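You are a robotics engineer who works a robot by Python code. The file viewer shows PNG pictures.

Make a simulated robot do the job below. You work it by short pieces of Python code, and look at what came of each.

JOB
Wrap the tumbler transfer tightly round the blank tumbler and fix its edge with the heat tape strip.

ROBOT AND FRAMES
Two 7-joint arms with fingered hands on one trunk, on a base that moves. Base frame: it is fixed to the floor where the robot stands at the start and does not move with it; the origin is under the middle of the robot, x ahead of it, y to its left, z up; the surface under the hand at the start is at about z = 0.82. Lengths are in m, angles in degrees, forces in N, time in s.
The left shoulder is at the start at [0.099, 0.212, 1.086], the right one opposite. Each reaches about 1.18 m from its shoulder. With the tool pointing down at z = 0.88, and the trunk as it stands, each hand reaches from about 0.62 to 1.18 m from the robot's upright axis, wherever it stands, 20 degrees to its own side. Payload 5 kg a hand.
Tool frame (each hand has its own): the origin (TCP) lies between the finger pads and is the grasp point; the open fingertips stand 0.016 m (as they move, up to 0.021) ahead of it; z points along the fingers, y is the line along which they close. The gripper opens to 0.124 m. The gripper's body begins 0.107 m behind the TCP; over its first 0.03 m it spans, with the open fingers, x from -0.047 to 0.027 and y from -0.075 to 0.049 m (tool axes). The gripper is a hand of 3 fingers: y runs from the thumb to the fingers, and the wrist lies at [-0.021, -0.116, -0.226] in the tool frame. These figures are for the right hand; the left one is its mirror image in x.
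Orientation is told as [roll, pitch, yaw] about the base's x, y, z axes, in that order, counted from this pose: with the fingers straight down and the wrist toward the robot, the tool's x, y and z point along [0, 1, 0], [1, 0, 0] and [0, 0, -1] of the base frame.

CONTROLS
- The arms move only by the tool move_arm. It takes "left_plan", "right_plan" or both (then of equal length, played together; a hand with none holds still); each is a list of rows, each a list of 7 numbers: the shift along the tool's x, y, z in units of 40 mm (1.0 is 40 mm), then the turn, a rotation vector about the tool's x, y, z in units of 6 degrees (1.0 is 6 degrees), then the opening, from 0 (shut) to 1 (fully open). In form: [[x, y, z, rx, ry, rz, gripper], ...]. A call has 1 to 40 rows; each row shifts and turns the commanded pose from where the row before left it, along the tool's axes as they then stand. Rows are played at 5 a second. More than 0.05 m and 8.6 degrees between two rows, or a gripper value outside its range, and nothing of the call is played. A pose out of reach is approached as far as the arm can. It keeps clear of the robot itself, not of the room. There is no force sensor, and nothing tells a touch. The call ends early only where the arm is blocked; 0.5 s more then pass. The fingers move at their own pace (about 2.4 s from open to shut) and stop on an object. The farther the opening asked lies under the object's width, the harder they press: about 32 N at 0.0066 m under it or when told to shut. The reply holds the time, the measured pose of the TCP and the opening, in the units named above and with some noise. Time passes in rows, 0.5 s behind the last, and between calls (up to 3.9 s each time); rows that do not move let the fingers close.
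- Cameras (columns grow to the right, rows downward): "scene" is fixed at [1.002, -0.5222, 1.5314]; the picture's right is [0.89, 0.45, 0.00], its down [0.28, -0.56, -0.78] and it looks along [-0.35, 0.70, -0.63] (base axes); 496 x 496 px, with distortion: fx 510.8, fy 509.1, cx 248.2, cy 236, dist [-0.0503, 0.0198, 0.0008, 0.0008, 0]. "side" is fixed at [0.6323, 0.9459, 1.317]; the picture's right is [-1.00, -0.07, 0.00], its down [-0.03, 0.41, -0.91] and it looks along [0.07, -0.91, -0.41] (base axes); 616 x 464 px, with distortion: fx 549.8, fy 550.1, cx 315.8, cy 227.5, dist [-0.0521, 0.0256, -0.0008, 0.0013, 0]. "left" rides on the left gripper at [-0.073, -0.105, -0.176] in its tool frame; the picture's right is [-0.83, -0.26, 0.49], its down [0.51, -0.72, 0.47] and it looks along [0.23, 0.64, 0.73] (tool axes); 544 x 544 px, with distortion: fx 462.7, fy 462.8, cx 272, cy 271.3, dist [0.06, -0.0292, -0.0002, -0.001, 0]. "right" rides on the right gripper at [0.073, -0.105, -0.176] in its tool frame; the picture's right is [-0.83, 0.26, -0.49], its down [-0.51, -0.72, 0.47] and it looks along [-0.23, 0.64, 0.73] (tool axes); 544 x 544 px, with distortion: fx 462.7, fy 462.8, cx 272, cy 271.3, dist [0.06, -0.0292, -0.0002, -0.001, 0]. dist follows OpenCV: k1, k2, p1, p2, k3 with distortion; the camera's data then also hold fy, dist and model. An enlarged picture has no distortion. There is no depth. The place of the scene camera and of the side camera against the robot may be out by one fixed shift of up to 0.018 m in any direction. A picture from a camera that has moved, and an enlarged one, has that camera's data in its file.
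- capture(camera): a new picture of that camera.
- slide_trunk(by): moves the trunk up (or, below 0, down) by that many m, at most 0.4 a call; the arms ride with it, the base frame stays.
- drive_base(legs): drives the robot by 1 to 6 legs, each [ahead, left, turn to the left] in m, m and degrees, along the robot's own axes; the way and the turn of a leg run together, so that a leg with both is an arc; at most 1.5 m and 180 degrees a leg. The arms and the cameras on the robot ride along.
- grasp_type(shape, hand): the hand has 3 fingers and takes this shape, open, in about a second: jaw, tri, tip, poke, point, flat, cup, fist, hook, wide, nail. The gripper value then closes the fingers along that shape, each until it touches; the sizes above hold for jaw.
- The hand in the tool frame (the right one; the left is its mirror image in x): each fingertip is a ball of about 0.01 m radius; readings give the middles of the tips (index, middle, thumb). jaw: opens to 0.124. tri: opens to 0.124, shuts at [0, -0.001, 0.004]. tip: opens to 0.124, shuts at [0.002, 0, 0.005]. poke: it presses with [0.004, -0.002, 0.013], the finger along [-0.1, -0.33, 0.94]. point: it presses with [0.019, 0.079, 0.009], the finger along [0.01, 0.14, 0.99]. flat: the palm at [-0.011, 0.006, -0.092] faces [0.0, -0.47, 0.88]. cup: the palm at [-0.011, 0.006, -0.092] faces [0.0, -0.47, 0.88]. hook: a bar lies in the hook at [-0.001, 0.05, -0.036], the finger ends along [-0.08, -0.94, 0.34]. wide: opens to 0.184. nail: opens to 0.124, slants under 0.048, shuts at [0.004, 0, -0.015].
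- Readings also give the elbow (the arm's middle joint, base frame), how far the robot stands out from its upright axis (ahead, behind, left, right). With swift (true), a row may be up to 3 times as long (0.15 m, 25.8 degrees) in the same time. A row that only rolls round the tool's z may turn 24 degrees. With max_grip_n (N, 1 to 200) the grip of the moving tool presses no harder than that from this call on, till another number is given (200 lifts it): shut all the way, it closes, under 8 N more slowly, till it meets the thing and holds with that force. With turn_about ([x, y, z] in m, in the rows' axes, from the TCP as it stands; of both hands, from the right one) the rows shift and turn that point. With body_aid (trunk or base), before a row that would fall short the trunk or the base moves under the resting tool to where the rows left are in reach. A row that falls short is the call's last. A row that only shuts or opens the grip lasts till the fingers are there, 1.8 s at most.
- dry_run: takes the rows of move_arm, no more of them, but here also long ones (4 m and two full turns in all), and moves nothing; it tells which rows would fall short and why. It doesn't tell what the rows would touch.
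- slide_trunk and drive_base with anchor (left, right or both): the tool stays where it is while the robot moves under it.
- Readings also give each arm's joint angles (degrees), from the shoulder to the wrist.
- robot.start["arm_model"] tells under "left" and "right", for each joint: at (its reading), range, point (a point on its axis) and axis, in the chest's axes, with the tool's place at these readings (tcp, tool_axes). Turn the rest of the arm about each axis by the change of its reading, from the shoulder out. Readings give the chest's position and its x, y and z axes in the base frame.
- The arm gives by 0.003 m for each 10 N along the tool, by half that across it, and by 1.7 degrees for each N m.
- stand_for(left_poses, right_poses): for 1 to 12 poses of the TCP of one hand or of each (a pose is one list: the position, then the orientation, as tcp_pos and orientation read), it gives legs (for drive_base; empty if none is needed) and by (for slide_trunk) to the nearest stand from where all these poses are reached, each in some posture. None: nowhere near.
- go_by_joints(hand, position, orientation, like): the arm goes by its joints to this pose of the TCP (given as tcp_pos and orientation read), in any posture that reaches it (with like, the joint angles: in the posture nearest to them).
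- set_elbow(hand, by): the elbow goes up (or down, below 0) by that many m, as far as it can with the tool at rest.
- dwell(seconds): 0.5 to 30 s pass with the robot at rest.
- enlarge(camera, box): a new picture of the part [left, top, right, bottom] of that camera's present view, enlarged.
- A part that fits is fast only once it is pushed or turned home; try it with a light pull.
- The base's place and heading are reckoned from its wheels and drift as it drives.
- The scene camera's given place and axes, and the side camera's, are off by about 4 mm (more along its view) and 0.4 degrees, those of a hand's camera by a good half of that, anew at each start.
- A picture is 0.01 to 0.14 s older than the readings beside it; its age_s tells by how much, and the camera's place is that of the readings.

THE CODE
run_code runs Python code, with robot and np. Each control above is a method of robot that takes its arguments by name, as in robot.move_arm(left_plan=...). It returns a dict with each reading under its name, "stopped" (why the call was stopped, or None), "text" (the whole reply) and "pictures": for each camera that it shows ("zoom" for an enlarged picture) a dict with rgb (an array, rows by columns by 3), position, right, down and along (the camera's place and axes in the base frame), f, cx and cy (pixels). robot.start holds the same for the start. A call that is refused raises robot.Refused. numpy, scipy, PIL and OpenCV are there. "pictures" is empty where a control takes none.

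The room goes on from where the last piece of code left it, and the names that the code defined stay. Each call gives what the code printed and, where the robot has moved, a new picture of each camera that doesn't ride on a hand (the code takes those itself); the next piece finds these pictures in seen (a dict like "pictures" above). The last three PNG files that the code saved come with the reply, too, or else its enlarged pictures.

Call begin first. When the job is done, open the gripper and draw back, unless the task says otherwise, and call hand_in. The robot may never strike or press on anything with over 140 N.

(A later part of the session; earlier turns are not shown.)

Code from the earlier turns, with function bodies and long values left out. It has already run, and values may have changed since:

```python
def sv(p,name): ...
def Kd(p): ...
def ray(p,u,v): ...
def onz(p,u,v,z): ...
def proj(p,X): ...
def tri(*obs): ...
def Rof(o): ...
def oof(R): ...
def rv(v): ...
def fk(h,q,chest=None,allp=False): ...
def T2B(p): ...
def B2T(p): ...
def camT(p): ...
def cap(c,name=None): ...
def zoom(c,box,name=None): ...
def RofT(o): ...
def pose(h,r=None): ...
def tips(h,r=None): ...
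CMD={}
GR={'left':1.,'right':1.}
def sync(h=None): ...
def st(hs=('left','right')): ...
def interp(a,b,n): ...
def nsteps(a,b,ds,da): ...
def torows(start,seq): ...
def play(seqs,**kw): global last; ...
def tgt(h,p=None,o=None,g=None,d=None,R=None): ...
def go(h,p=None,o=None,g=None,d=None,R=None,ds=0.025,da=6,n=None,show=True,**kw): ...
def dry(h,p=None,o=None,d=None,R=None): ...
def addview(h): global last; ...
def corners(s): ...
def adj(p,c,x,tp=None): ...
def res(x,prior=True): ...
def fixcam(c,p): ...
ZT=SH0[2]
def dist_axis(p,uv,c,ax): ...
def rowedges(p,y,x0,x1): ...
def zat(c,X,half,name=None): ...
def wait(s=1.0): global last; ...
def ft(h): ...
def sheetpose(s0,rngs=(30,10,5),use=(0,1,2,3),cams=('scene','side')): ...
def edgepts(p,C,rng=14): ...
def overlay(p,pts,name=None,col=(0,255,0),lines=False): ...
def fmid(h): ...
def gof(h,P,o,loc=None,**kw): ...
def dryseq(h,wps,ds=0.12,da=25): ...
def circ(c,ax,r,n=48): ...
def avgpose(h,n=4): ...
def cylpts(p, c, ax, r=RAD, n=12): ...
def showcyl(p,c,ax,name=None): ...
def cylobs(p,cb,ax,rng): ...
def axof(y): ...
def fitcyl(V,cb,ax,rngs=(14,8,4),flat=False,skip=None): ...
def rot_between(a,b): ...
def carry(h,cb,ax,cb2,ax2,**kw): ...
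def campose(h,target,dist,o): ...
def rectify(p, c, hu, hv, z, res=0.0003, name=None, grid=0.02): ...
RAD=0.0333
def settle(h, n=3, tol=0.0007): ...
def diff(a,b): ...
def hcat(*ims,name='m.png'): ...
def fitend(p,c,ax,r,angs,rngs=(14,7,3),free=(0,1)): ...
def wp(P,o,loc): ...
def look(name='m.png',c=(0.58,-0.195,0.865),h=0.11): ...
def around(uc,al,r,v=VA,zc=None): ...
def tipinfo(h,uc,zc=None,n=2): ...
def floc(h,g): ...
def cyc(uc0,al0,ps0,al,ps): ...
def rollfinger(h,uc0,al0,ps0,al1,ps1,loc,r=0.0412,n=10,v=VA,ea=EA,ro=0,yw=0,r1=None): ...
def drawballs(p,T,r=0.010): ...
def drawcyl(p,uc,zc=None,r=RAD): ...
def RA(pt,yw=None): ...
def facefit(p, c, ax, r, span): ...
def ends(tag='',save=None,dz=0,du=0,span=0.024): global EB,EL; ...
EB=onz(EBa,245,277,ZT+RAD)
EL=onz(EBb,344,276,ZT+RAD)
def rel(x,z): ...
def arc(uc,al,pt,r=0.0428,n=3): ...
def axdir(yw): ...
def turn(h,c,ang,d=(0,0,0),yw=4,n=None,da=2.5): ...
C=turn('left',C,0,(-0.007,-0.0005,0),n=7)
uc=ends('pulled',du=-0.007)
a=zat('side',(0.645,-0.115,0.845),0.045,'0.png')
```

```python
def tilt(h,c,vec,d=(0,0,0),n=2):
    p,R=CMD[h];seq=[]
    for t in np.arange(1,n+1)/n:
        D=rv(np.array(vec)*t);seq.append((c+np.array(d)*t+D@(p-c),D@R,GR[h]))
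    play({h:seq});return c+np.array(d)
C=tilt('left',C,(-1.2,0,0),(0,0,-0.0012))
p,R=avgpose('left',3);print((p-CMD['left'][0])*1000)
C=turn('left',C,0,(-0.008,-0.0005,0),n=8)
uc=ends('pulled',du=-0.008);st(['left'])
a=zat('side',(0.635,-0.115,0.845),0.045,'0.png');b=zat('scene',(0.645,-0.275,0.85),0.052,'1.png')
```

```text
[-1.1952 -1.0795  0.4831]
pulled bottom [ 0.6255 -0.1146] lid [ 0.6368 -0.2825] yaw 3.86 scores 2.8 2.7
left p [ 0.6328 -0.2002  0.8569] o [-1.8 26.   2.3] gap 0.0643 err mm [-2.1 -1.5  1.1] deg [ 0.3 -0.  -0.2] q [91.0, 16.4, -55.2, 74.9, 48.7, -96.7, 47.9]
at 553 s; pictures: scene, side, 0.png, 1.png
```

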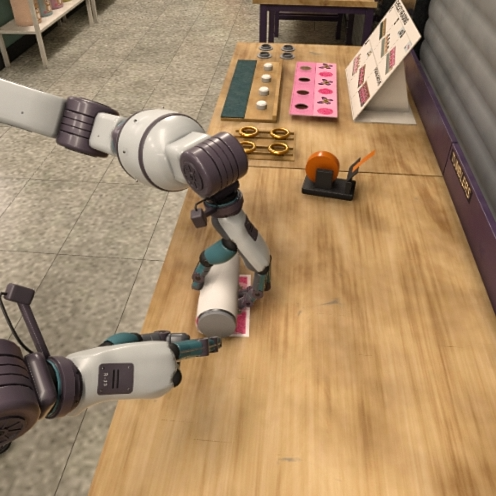

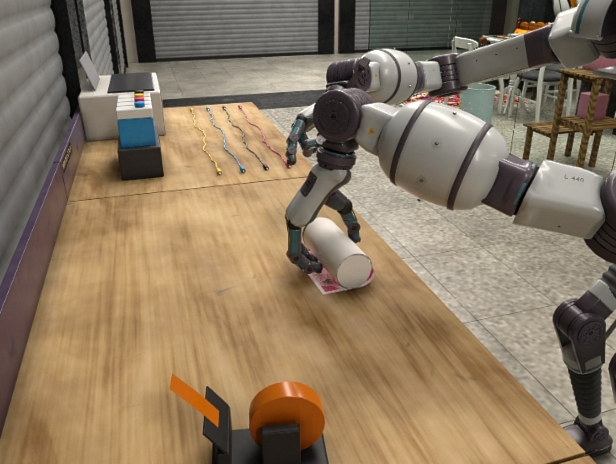

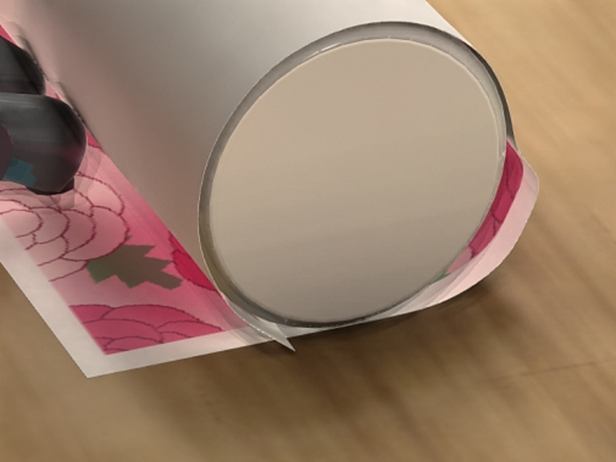

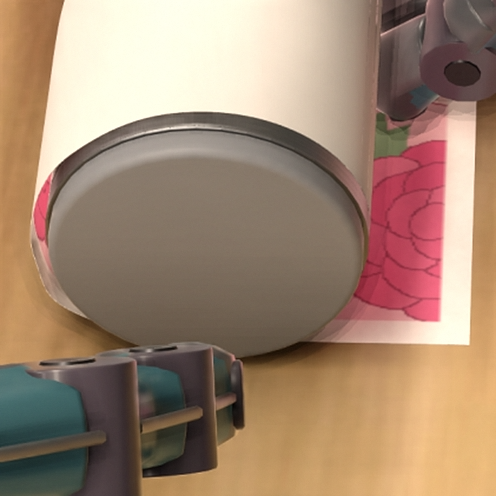

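```python
C=tilt('left',C,(0.5,0,0),(0,0,0.0032))
go('right',[0.58,-0.44,0.95],[40,0,0],show=False)
last=robot.grasp_type(shape='jaw',hand='right');GR['right']=1.0;ft('right')
go('right',g=0.68,show=False);go('right',g=0.72,show=False);ft('right')
YT=4.0
def Rgrip(pt,ro,yw=None):
    yw=YT if yw is None else yw
    return rv([0,0,yw])@rv([0,pt,0])@Rof([ro,0,0])
def axpt(v,dz=0):
    t=(v-EB[1])/(EL[1]-EB[1]);P=EB+(EL-EB)*t;P[2]=ZT+RAD+dz;return P
GLB=np.array([-0.002,0,0.002])
uc=ends('up',dz=0.0015)
PB=axpt(-0.252,0.0015);RB_=Rgrip(-15,20)
dryseq('right',[(PB-axdir(YT)*0.09+[0,0,0.02]-RB_@GLB,RB_),(PB-RB_@GLB,RB_),(PB+[0.027,0,0]-Rgrip(28,20)@GLB,Rgrip(28,20))],ds=0.04,da=8)
gof('right',PB-axdir(YT)*0.09+[0,0,0.015],RB_,GLB,ds=0.015,da=4)
look('0.png',(0.63,-0.24,0.90),0.15)
```

```text
right jaw 0.1172 [[0.0089, 0.069, 0.0042], [-0.0153, 0.0664, 0.0059], [0.0021, -0.0637, 0.0053]]
right jaw 0.0903 [[0.0076, 0.0543, 0.0055], [-0.0149, 0.0541, 0.0052], [0.0002, -0.0552, 0.0034]]
up bottom [ 0.6235 -0.1162] lid [ 0.6356 -0.2837] yaw 4.14 scores 3.1 2.7
[4, 7, 13] every row is in reach
right fingertips at the last pose, as now bent (base frame): [[0.742, 0.034, 0.832], [0.748, 0.013, 0.825], [0.658, -0.014, 0.882]]
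right p [ 0.6344 -0.3402  0.8738] o [ 20.1 -14.4   4. ] gap 0.0902 err mm [-4.5  0.5 -0.1] deg [0.1 0.6 0. ] q [76.5, 46.5, -53.6, 103.6, -140.4, 48.4, -126.9]
at 561 s; pictures: scene, side, 0.png
```

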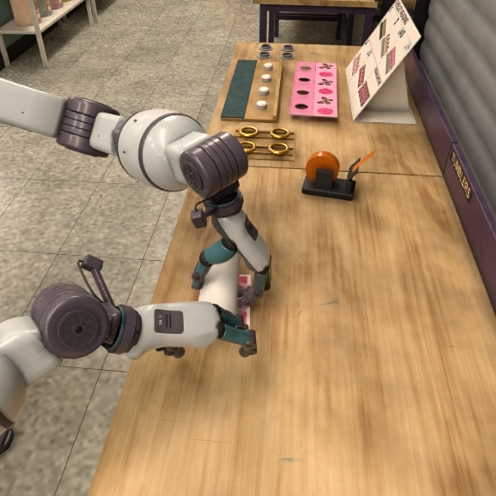

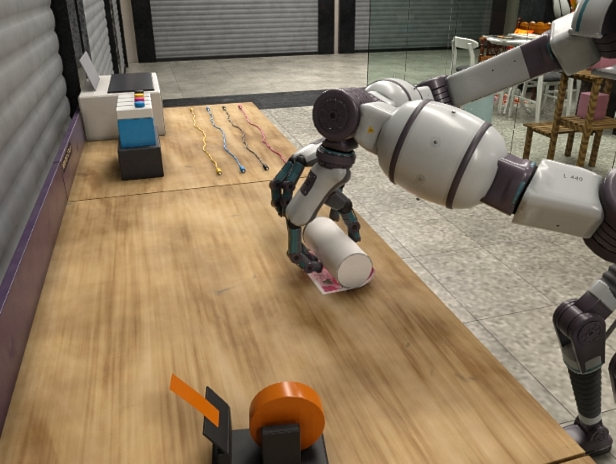

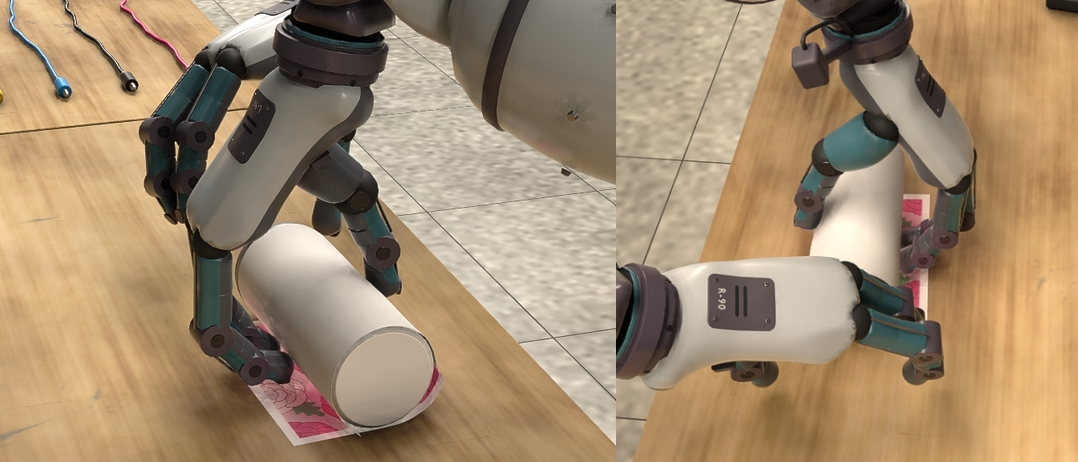

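```python
EBt=np.array([0.0040,-0.0003,0.0])   # trim for the right arm
RB_=Rgrip(-15,12);PB=axpt(-0.253,0.001)
gof('right',PB-axdir(YT)*0.06+EBt,RB_,GLB,ds=0.008,da=2,show=False)
gof('right',PB+EBt,RB_,GLB,ds=0.006)
tipinfo('right',PB[0],PB[2]);tipinfo('left',uc,PB[2],n=1)
look('0.png',(0.63,-0.22,0.88),0.11);cap('right','r.png');
```

```text
right p [ 0.6329 -0.2532  0.8585] o [ 12.2 -14.5   3.8] gap 0.0902 err mm [-3.8 -1.4  0.2] deg [ 0.2  0.5 -0.1] q [78.5, 36.2, -57.7, 104.0, -154.7, 61.1, -120.9]
   right I [ 0.6857 -0.2396  0.8687] alpha 256.3 r 53.8
   right M [ 0.6881 -0.2616  0.8643] alpha 261.3 r 55.4
   right T [ 0.5798 -0.2546  0.8415] alpha 74.9 r 55.5
   left I [ 0.6688 -0.2056  0.8357] alpha 297.3 r 44.2
   left M [ 0.6685 -0.1836  0.8346] alpha 298.7 r 44.4
   left T [ 0.5923 -0.2023  0.8738] alpha 115.5 r 41.3
at 566 s; pictures: scene, side, 0.png, r.png
```

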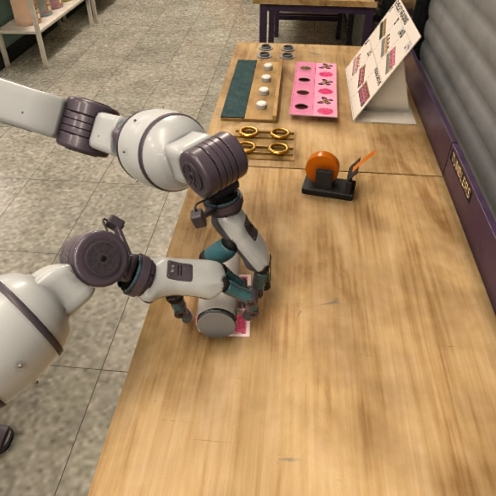

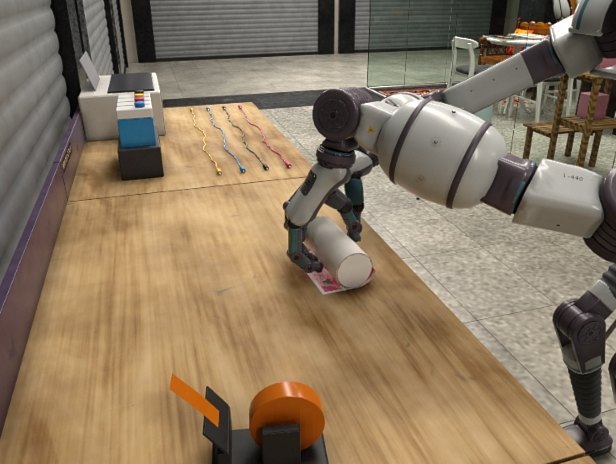

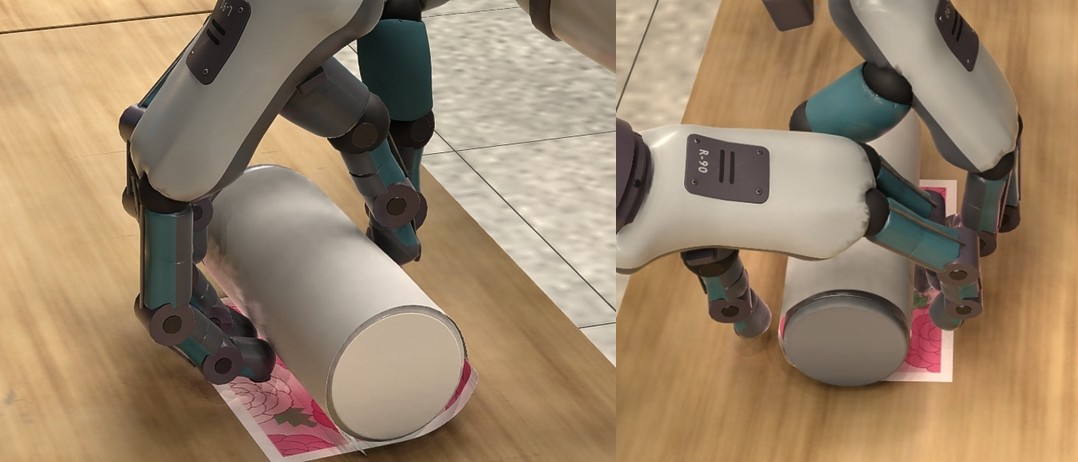

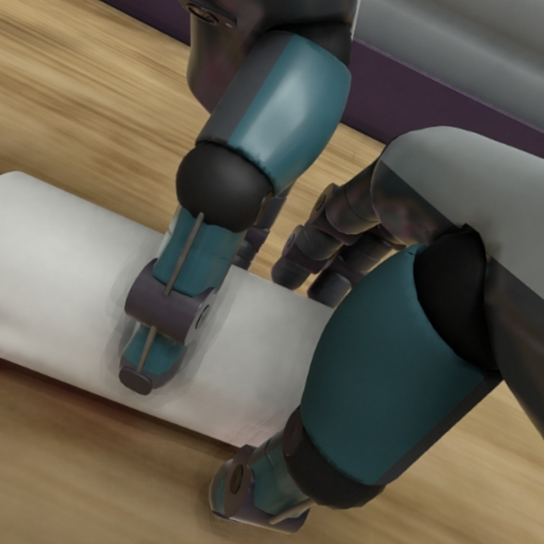

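```python
C=tilt('left',C,(-0.7,0,0),(0,0,0.0012))
PB=axpt(-0.253,0.0025)
gof('right',PB+EBt,Rgrip(-5,12),GLB,g=0.66,n=5,show=False)
gof('right',PB+EBt,Rgrip(-7,12),GLB,g=0.60,n=3,show=False);ft('right')
gof('right',PB+EBt,Rgrip(-12,12),GLB,g=0.57,n=4,show=False);ft('right')
gof('right',PB+EBt,Rgrip(-17,12),GLB,g=0.545,n=4,show=False);ft('right')
tipinfo('right',PB[0],PB[2])
a=zat('side',(0.635,-0.115,0.845),0.045);b=zat('scene',(0.645,-0.275,0.85),0.052);hcat(a,b,name='0.png')
```

```text
right jaw 0.0762 [[0.0074, 0.047, 0.0049], [-0.0154, 0.0469, 0.0049], [0.0003, -0.0476, 0.0047]]
right jaw 0.0713 [[0.0079, 0.0451, 0.0055], [-0.0149, 0.0448, 0.0052], [0.0002, -0.0457, 0.0035]]
right jaw 0.067 [[0.0076, 0.0437, 0.0048], [-0.0151, 0.0438, 0.0053], [-0.0001, -0.0439, 0.004]]
   right I [ 0.6751 -0.2395  0.8704] alpha 252.7 r 43.7
   right M [ 0.6779 -0.2616  0.8656] alpha 259.6 r 45.2
   right T [ 0.591  -0.2525  0.8446] alpha 73.2 r 44.3
at 573 s; pictures: scene, side, 0.png
```

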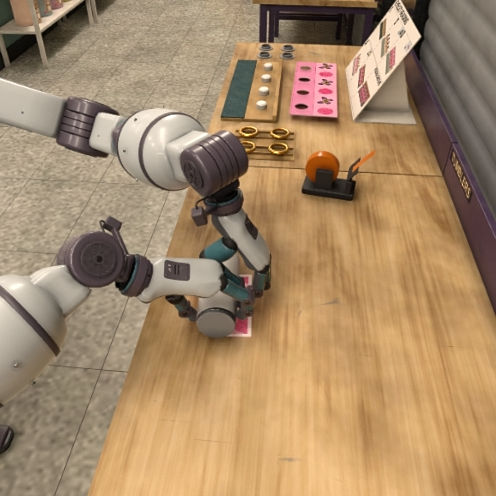

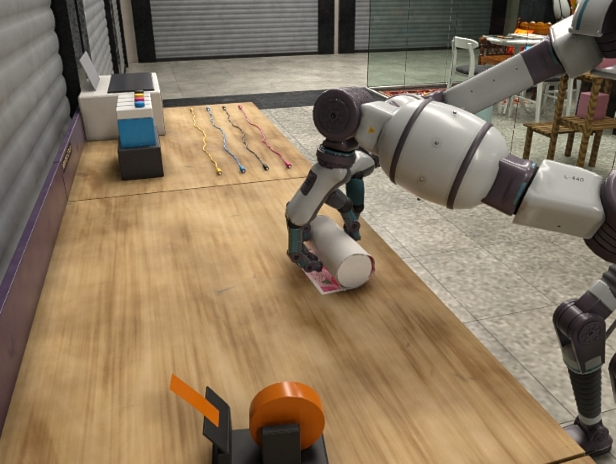

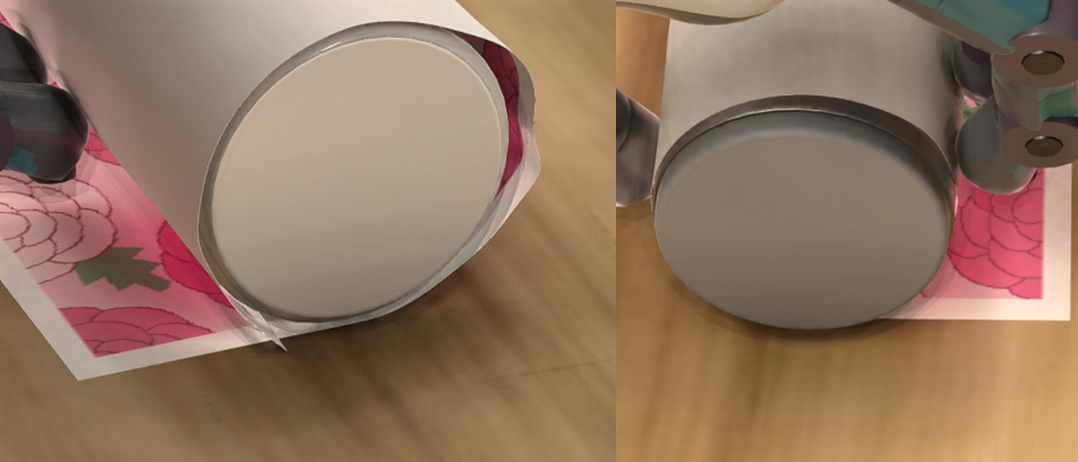

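```python
print('base corners',onz(a,78,380,ZT),onz(b,453*496/462,320*496/462,ZT))
go('right',g=0.50,show=False,max_grip_n=22);ft('right')
go('right',g=0.46,show=False);ft('right')
def both(dl,dr,n=3):
    play({h:interp((*CMD[h],GR[h]),tgt(h,d=d),n) for h,d in(('left',dl),('right',dr))})
both([0,0,-0.0022],[0,0,-0.0022]);C=C+[0,0,-0.0022]
st()
for g in (0.50,0.54,0.58): go('left',g=g,show=False);ft('left')
a=zat('side',(0.635,-0.115,0.845),0.045);b=zat('scene',(0.645,-0.275,0.85),0.052);hcat(a,b,name='0.png')
tipinfo('right',PB[0]);tipinfo('left',uc,n=1)
```

```text
base corners [ 0.6831 -0.1127  0.8217] [ 0.6951 -0.2729  0.8217]
right jaw 0.065 [[0.0099, 0.0427, 0.0049], [-0.0153, 0.0434, 0.0048], [-0.0004, -0.0439, 0.0032]]
right jaw 0.0649 [[0.0084, 0.0424, 0.0048], [-0.0153, 0.0434, 0.0048], [0.0003, -0.0441, 0.0038]]
left p [ 0.6336 -0.2014  0.8569] o [-2.2 26.2  2.5] gap 0.0643 err mm [-1.2 -2.7 -1.1] deg [0.1 0.1 0.2] q [90.9, 16.4, -54.9, 74.9, 48.8, -96.9, 48.2]
right p [ 0.6321 -0.2508  0.859 ] o [ 12.1 -16.5   3.8] gap 0.0649 err mm [-4.5  1.   1.5] deg [ 0.1  0.5 -0.2] q [77.9, 36.4, -58.0, 104.6, -157.2, 59.8, -119.6]
left jaw 0.0643 [[-0.0085, 0.042, 0.0054], [0.0143, 0.0424, 0.0052], [-0.002, -0.0449, 0.0045]]
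left jaw 0.0674 [[-0.0086, 0.0438, 0.0052], [0.0155, 0.0431, 0.0051], [-0.0014, -0.0458, 0.0033]]
left jaw 0.0722 [[-0.0093, 0.0449, 0.0043], [0.0159, 0.0454, 0.0048], [0.0006, -0.047, 0.0035]]
   right I [ 0.6728 -0.2388  0.8683] alpha 251.3 r 41.6
   right M [ 0.6768 -0.2618  0.8638] alpha 258.5 r 44.2
   right T [ 0.5909 -0.2516  0.8434] alpha 74.7 r 44.0
   left I [ 0.6725 -0.2087  0.8335] alpha 296.5 r 48.0
   left M [ 0.6712 -0.1836  0.832 ] alpha 298.8 r 47.6
   left T [ 0.5899 -0.2024  0.8745] alpha 116.2 r 44.2
at 579 s; pictures: scene, side, 0.png
```

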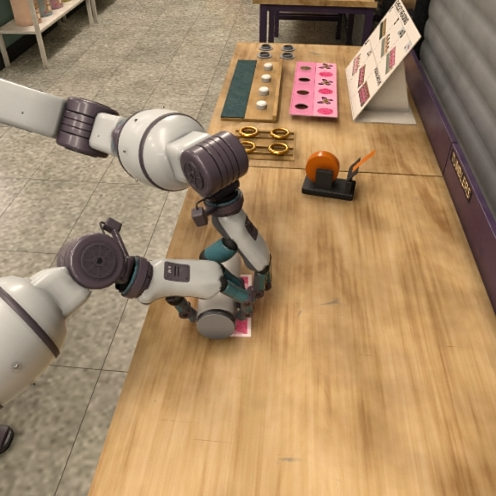

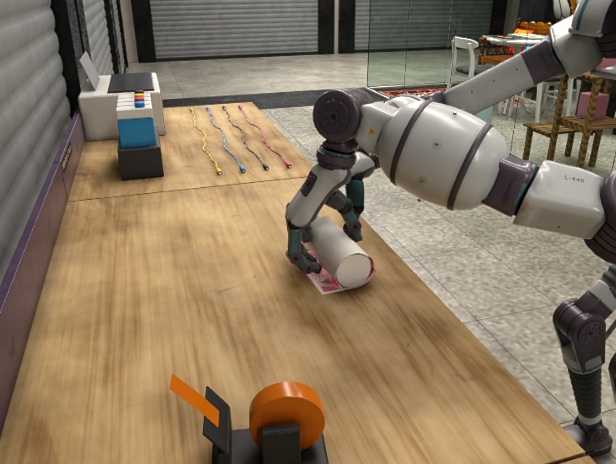

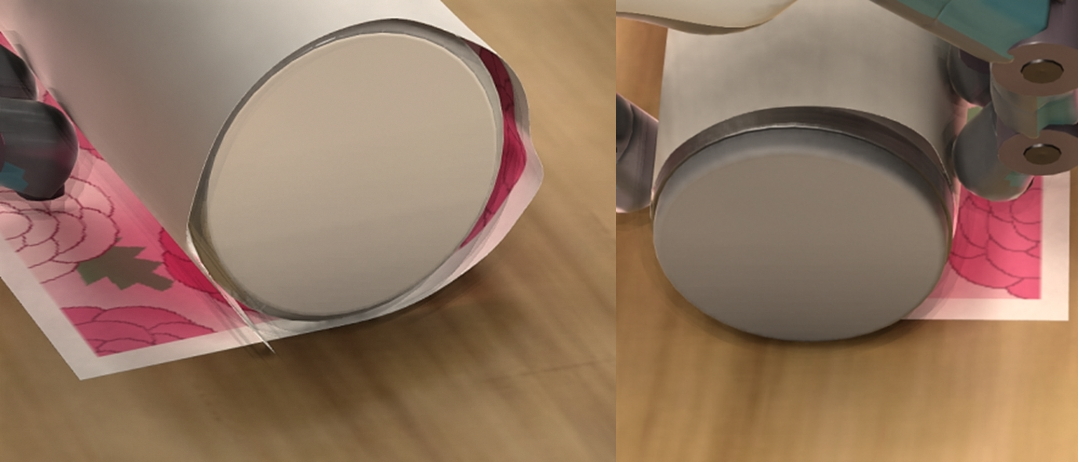

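```python
EAt=np.array([0.0016,0.0018,0.001]);GLA=np.array([0.002,0,0.002])
go('left',d=[0,0,0.002],show=False)
go('left',g=0.66,show=False)
C=turn('left',C+[0,0,0.002],-7,n=4)
go('left',g=0.76,show=False)
uc=ends('B holds',dz=0.001)
PA=axpt(-0.146,0.002)
gof('left',PA+EAt,Rgrip(18,-20),GLA,ds=0.008,da=3)
a=zat('side',(0.635,-0.115,0.845),0.045);b=zat('scene',(0.645,-0.24,0.95),0.16);hcat(a,b,name='0.png')
for pt in (10,2,-6,-14):
    gof('left',PA+EAt,Rgrip(pt,-20),GLA,da=2.5,show=False)
st(['left']);tipinfo('left',PA[0],PA[2])
a=zat('side',(0.635,-0.115,0.845),0.045);b=zat('scene',(0.60,-0.22,0.93),0.16);hcat(a,b,name='1.png')
```

```text
B holds bottom [ 0.6259 -0.1154] lid [ 0.6352 -0.2853] yaw 3.15 scores 3.0 2.5
left p [ 0.6267 -0.1472  0.86  ] o [-19.7  17.9   4.3] gap 0.0948 err mm [-3.3 -1.9 -0.4] deg [ 0.3 -0.1  0.2] q [80.5, 27.6, -45.7, 89.4, 50.2, -84.1, 55.6]
left p [ 0.6266 -0.1475  0.8604] o [-20.  -13.8   4.1] gap 0.0948 err mm [-2.  -2.1 -0.1] deg [-0.   0.2  0.1] q [69.6, 33.7, -47.1, 106.4, 20.9, -63.9, 63.1]
   left I [ 0.6822 -0.1541  0.8722] alpha 254.4 r 56.7
   left M [ 0.6833 -0.1294  0.8642] alpha 262.6 r 56.2
   left T [ 0.5715 -0.1531  0.8427] alpha 75.7 r 57.9
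at 590 s; pictures: scene, side, 0.png, 1.png
```

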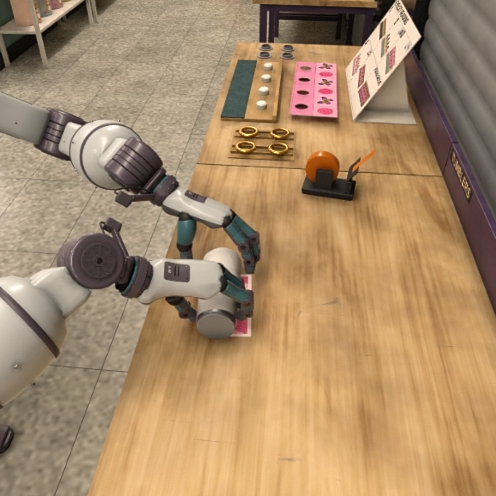

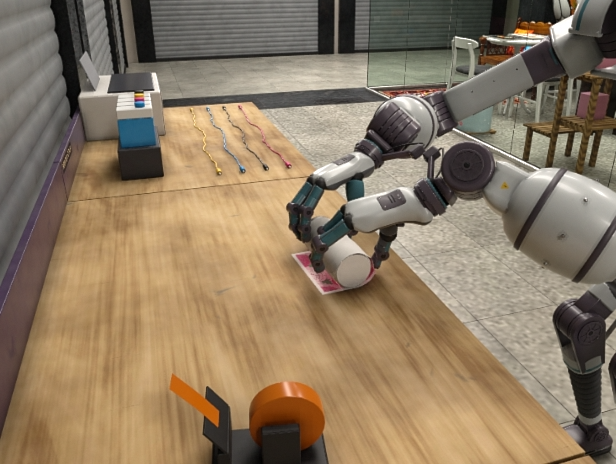

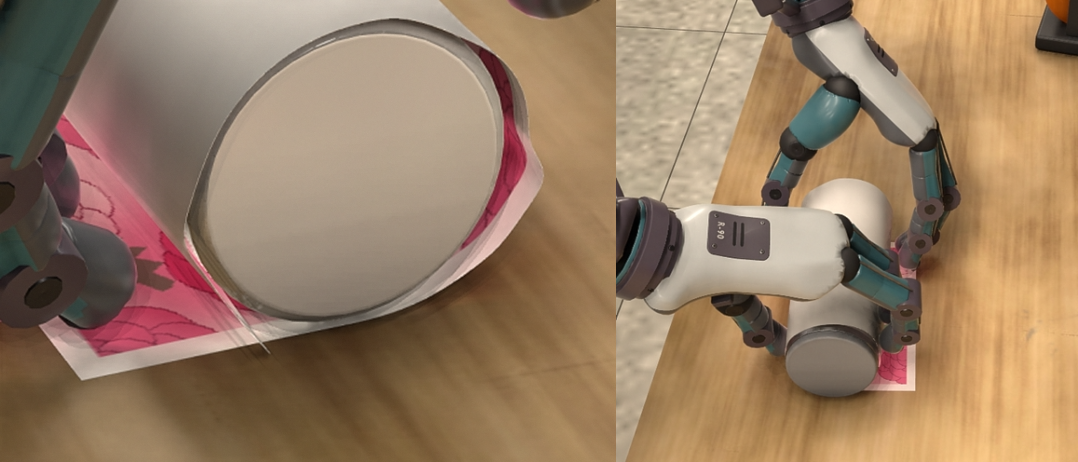

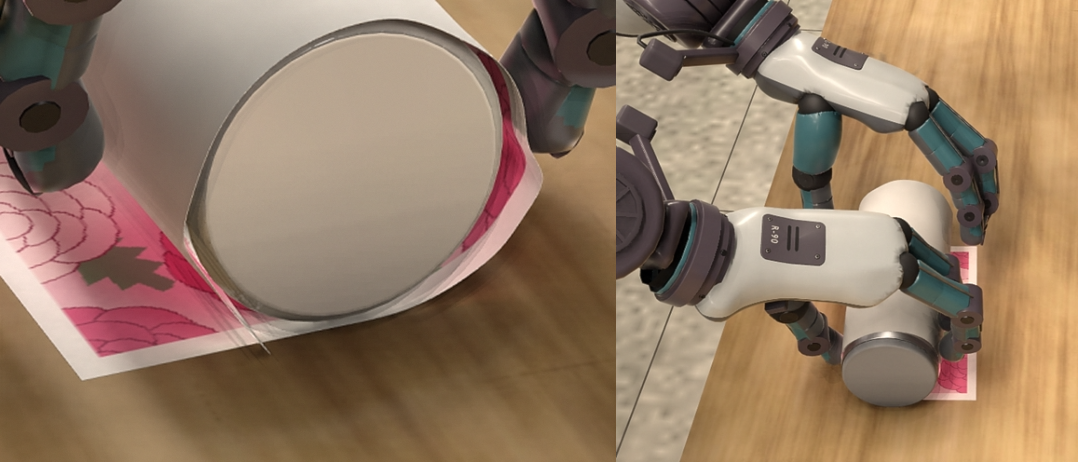

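```python
def thumbat(h,P,pt,ro,g,r,trim,n=4):
    R=Rgrip(pt,ro);y=0.0105+0.0615*g
    gof(h,P+trim,R,[0.002 if h=='left' else -0.002,-y+r,0.002],g=g,n=n,show=False)
thumbat('left',PA,-20,-20,0.68,0.050,EAt)
thumbat('left',PA,-20,-20,0.64,0.0445,EAt)
a=zat('side',(0.635,-0.115,0.845),0.045)
thumbat('left',PA,-12,-20,0.64,0.0440,EAt,n=5)
tipinfo('left',PA[0],PA[2]);ft('left')
b=zat('side',(0.635,-0.115,0.845),0.045);hcat(a,b,name='0.png')
```

```text
left I [ 0.6796 -0.1535  0.8713] alpha 254.6 r 54.0
   left M [ 0.6797 -0.1295  0.8621] alpha 264.4 r 52.4
   left T [ 0.5811 -0.1519  0.8479] alpha 78.9 r 47.3
left jaw 0.0795 [[-0.0094, 0.0491, 0.0046], [0.0163, 0.0491, 0.0053], [-0.0001, -0.0517, 0.0041]]
at 596 s; pictures: scene, side, 0.png
```

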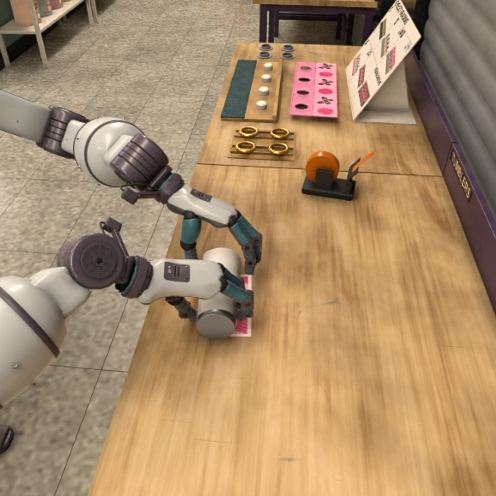

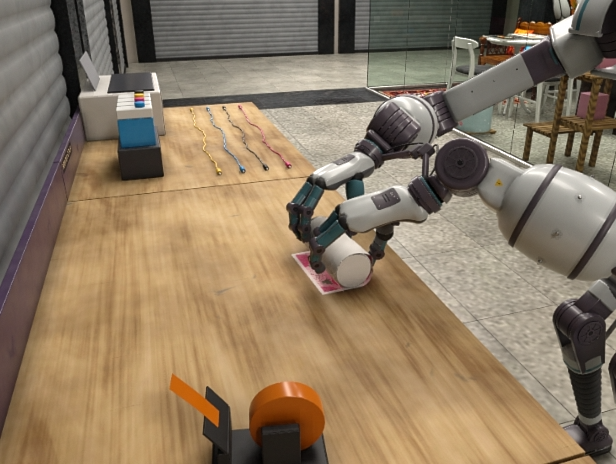

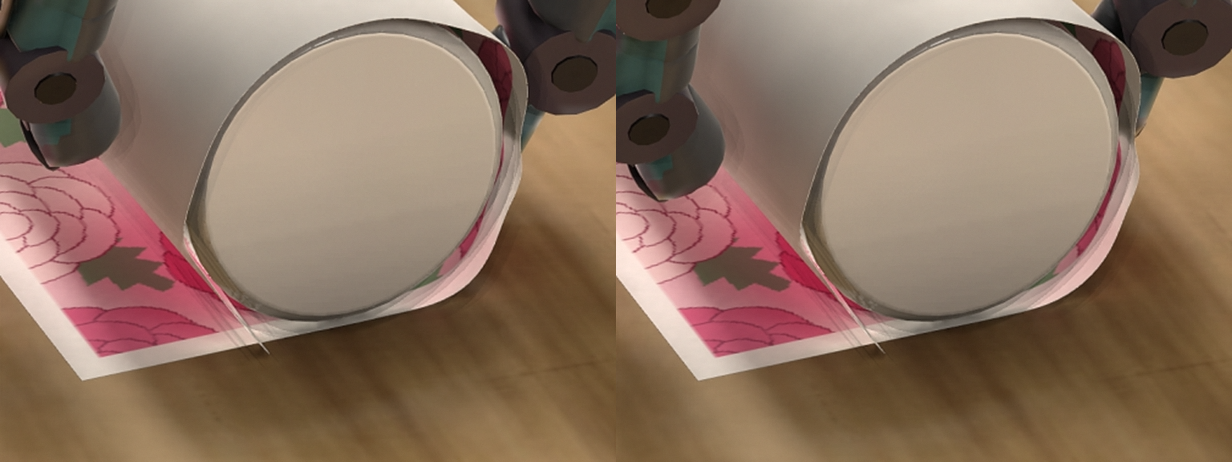

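```python
thumbat('left',PA,-12,-20,0.76,0.058,EAt,n=5)
go('right',g=0.46,show=False,max_grip_n=6);wait(0.5);ft('right')
def fingersat(h,P,pt,ro,g,r,trim,n=4):
    R=Rgrip(pt,ro);y=0.0095+0.0615*g
    gof(h,P+trim,R,[0.002 if h=='left' else -0.002,y-r,0.002],g=g,n=n,show=False)
fingersat('left',PA,-10,-20,0.76,0.046,EAt,n=6)
tipinfo('left',PA[0],PA[2],n=1)
a=zat('side',(0.635,-0.115,0.845),0.045)
fingersat('left',PA,-7,-20,0.76,0.040,EAt,n=8)
uc=ends('nudged',dz=0.001);tipinfo('left',PA[0],PA[2],n=1);ft('right')
b=zat('side',(0.635,-0.115,0.845),0.045);hcat(a,b,name='0.png')
zat('scene',(0.645,-0.275,0.85),0.052,'1.png');
```

```text
right jaw 0.0654 [[0.0084, 0.0424, 0.0048], [-0.0153, 0.0434, 0.0048], [0.0003, -0.0447, 0.0029]]
   left I [ 0.6736 -0.1556  0.8663] alpha 258.5 r 47.0
   left M [ 0.6734 -0.1316  0.8585] alpha 268.1 r 45.9
   left T [ 0.5611 -0.1546  0.8445] alpha 79.4 r 67.6
nudged bottom [ 0.6235 -0.115 ] lid [ 0.6348 -0.2853] yaw 3.81 scores 3.0 2.4
   left I [ 0.6684 -0.1549  0.8642] alpha 259.9 r 41.4
   left M [ 0.6677 -0.132   0.8554] alpha 272.3 r 40.1
   left T [ 0.5548 -0.1552  0.8469] alpha 82.2 r 73.4
right jaw 0.0658 [[0.0084, 0.0424, 0.0048], [-0.0149, 0.042, 0.0049], [0.0004, -0.0451, 0.0038]]
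at 607 s; pictures: scene, side, 0.png, 1.png
```

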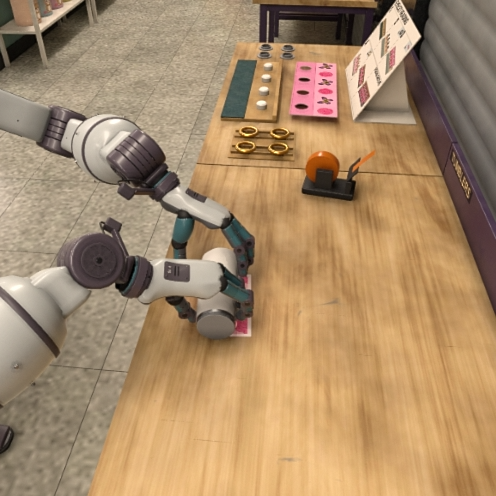

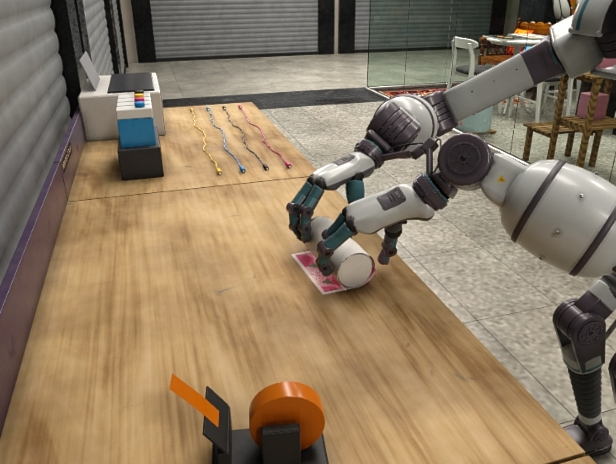

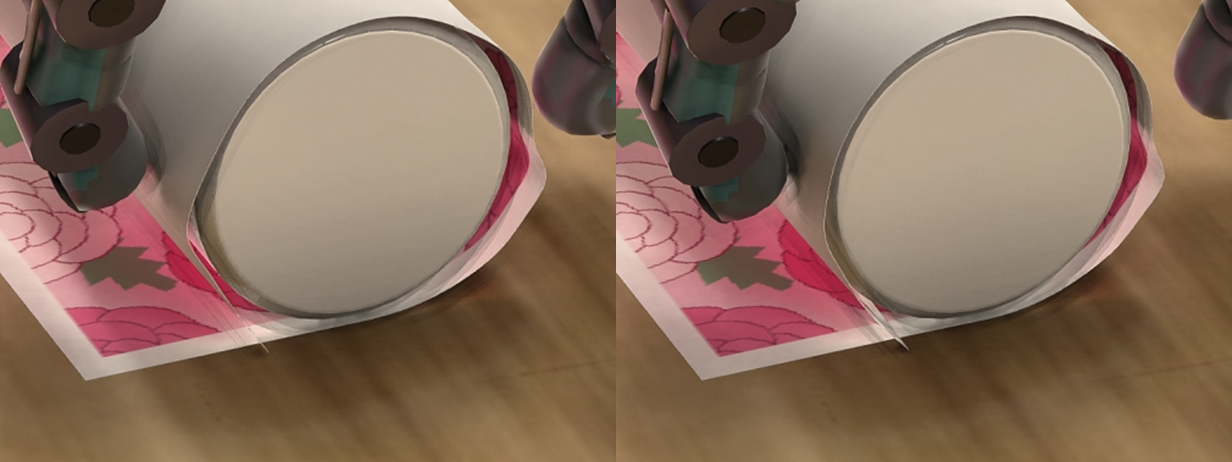

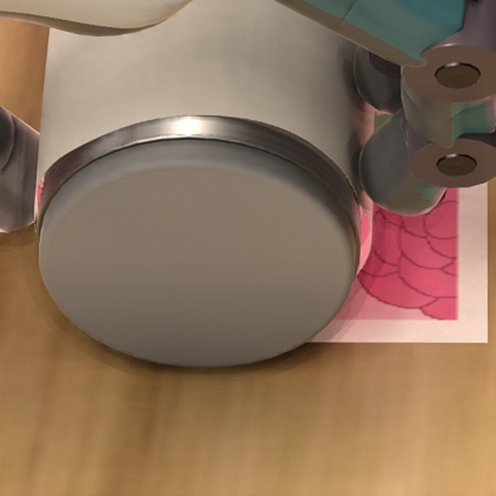

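```python
fingersat('left',PA,-6,-20,0.76,0.037,EAt,n=6)
uc=ends('nudged',dz=0.001);tipinfo('left',PA[0],PA[2],n=1);ft('right');st()
a=zat('side',(0.635,-0.115,0.845),0.045);b=zat('scene',(0.645,-0.275,0.85),0.052);hcat(a,b,name='0.png')
```

```text
nudged bottom [ 0.6191 -0.1162] lid [ 0.6352 -0.2861] yaw 5.43 scores 3.0 2.3
   left I [ 0.6661 -0.1547  0.8625] alpha 261.8 r 39.0
   left M [ 0.6653 -0.1317  0.8537] alpha 275.0 r 37.9
   left T [ 0.5524 -0.1552  0.847 ] alpha 82.5 r 75.8
right jaw 0.0665 [[0.0091, 0.041, 0.0052], [-0.0149, 0.0432, 0.0053], [-0.0013, -0.0449, 0.0043]]
left p [ 0.6088 -0.1492  0.8576] o [-20.   -6.2   4.3] gap 0.0935 err mm [-1.1 -2.5 -0.9] deg [ 0.  -0.2  0.3] q [71.3, 33.6, -46.9, 106.3, 28.5, -69.6, 62.5]
right p [ 0.6318 -0.251   0.8588] o [ 12.  -16.6   4.1] gap 0.0665 err mm [-4.8  0.8  1.3] deg [-0.   0.4  0.1] q [77.9, 36.5, -58.1, 104.7, -157.4, 59.7, -119.7]
at 609 s; pictures: scene, side, 0.png
```

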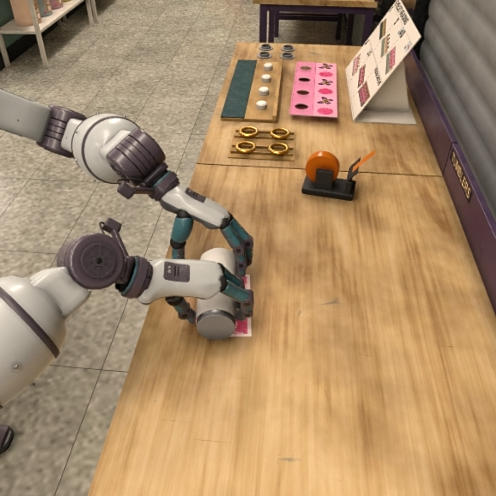

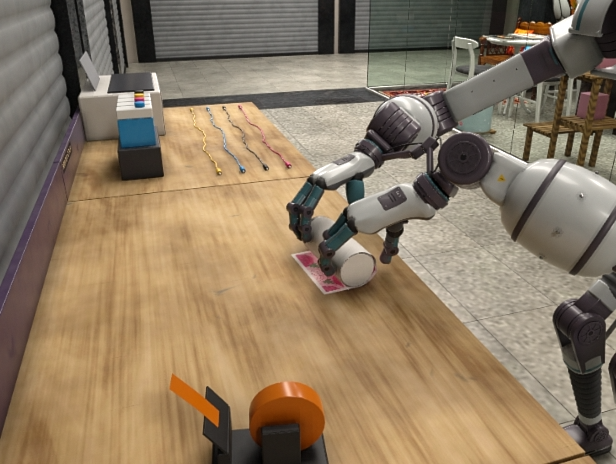

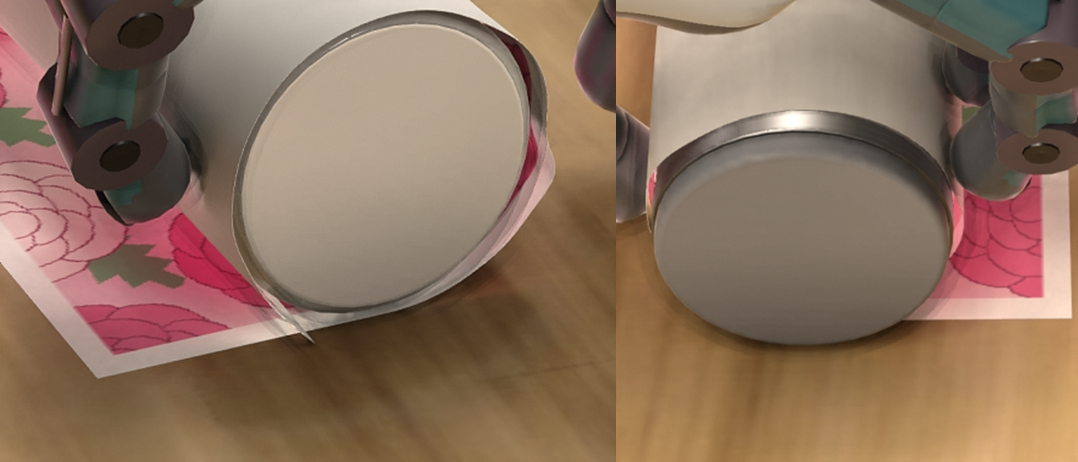

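```python
R=CMD['left'][1];Pf=CMD['left'][0]+R@np.array([0.002,0.0095+0.0615*0.76,0.002])
for g in (0.70,0.64,0.59,0.55,0.52):
    gof('left',Pf,R,[0.002,0.0095+0.0615*g+(0.001 if g<0.54 else 0),0.002],g=g,n=3,show=False,max_grip_n=12)
go('left',g=0.48,show=False);ft('left')
uc=ends('A closed',dz=0.001);PA=axpt(-0.146,0.002);tipinfo('left',PA[0],PA[2],n=1)
a=zat('side',(0.635,-0.115,0.845),0.045)
go('left',d=[0,0,-0.003],n=3)
uc=ends('A down');PA=axpt(-0.146);tipinfo('left',PA[0],PA[2],n=1);PB=axpt(-0.253);tipinfo('right',PB[0],PB[2],n=1)
b=zat('side',(0.635,-0.115,0.845),0.045);hcat(a,b,name='0.png')
```

```text
left jaw 0.0652 [[-0.0087, 0.0426, 0.0048], [0.0155, 0.0418, 0.0052], [0.0, -0.0447, 0.0022]]
A closed bottom [ 0.6175 -0.1166] lid [ 0.6356 -0.2849] yaw 6.15 scores 3.1 2.5
   left I [ 0.6639 -0.1548  0.8618] alpha 263.6 r 43.6
   left M [ 0.6625 -0.1323  0.8531] alpha 275.3 r 42.0
   left T [ 0.5768 -0.152   0.852 ] alpha 83.5 r 44.2
left p [ 0.6211 -0.1484  0.8575] o [-20.2  -6.1   4. ] gap 0.0652 err mm [-2.4 -2.6  0.6] deg [-0.2 -0.1 -0. ] q [72.6, 33.4, -47.6, 104.2, 29.6, -68.5, 61.8]
A down bottom [ 0.6163 -0.1178] lid [ 0.6356 -0.2845] yaw 6.62 scores 3.0 2.4
   left I [ 0.6641 -0.155   0.8601] alpha 263.4 r 44.8
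   left M [ 0.6626 -0.1325  0.8514] alpha 274.8 r 43.2
   left T [ 0.5769 -0.1522  0.8503] alpha 83.7 r 42.9
   right I [ 0.6719 -0.2397  0.8678] alpha 252.2 r 41.9
   right M [ 0.6764 -0.2631  0.8621] alpha 260.9 r 45.0
   right T [ 0.5911 -0.2536  0.8412] alpha 71.4 r 43.1
at 618 s; pictures: scene, side, 0.png
```

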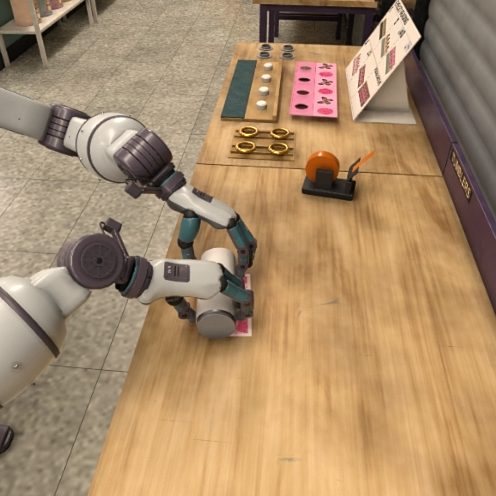

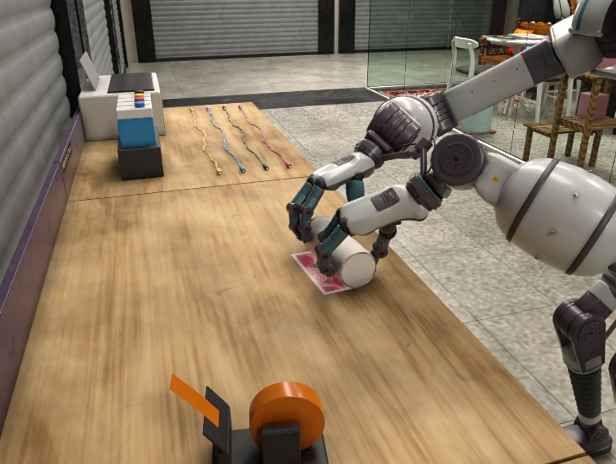

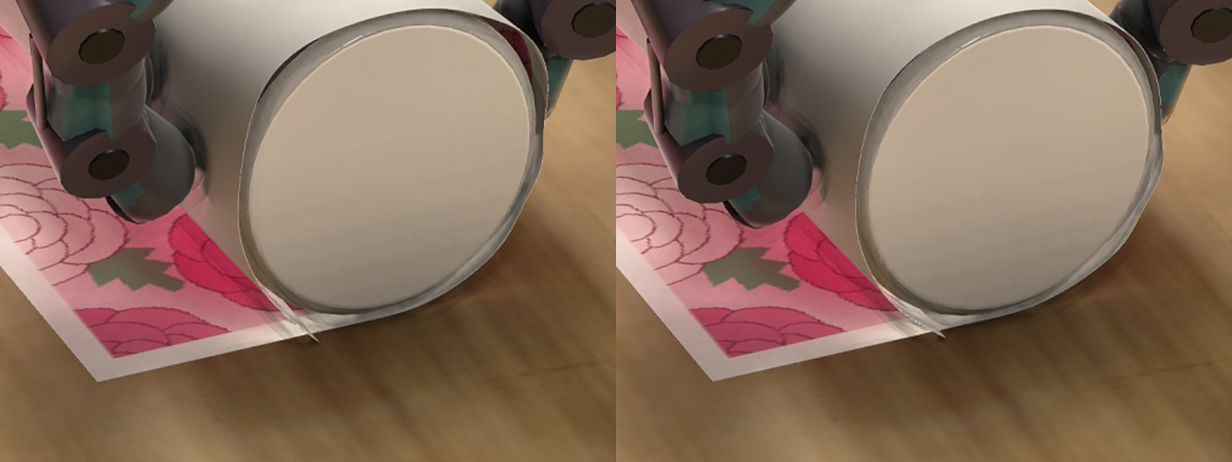

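```python
YT=6.3
def roll2(hs,ang,dz=0.0,slip=0.0,da=2.0):
    c0=axpt(-0.2);n=max(2,int(np.ceil(abs(ang)/da)));f=np.array([np.cos(np.radians(YT)),np.sin(np.radians(YT)),0]);seqs={}
    for h in hs:
        p,R=CMD[h];c=c0+{'left':EAt,'right':EBt}[h];s=[]
        for t in np.arange(1,n+1)/n:
            D=rv(axdir(YT)*ang*t);s.append((c+(f*(0.0337*np.radians(ang)+slip)+[0,0,dz])*t+D@(p-c),D@R,GR[h]))
        seqs[h]=s
    play(seqs);return 0.0337*np.radians(ang)+slip
def report(name='0.png',du=0,hs=('left','right')):
    uc=ends('',du=du)
    for h in hs:
        P=axpt(pose(h)[0][1]);tipinfo(h,P[0],P[2],n=1)
    a=zat('side',EB+[0.012,0,-0.008],0.048);b=zat('scene',EL+[0.005,0.008,-0.004],0.055);hcat(a,b,name=name);return a,b
du=roll2(['left','right'],22)
st();report(du=du);
```

```text
left p [ 0.6339 -0.1446  0.8571] o [-21.   16.    3.7] gap 0.0644 err mm [-2.8 -0.3  0.9] deg [-0.1  0.  -0.2] q [80.1, 28.1, -45.7, 89.3, 49.9, -81.2, 55.0]
right p [ 0.6456 -0.2502  0.8589] o [11.4  5.2  4.2] gap 0.0656 err mm [-4.7  0.1  2. ] deg [0.2 0.2 0.1] q [87.4, 30.9, -59.2, 91.3, -133.1, 72.8, -130.0]
 bottom [ 0.6284 -0.1158] lid [ 0.6482 -0.2825] yaw 6.75 scores 2.9 2.4
   left I [ 0.675  -0.1517  0.8442] alpha 284.1 r 44.5
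   left M [ 0.6703 -0.1295  0.8357] alpha 296.6 r 43.0
   left T [ 0.5904 -0.1481  0.8673] alpha 106.6 r 43.3
   right I [ 0.6861 -0.237   0.8525] alpha 273.3 r 41.9
   right M [ 0.6883 -0.2612  0.8471] alpha 280.2 r 44.6
   right T [ 0.601  -0.2526  0.8597] alpha 96.2 r 43.5
at 622 s; pictures: scene, side, 0.png
```

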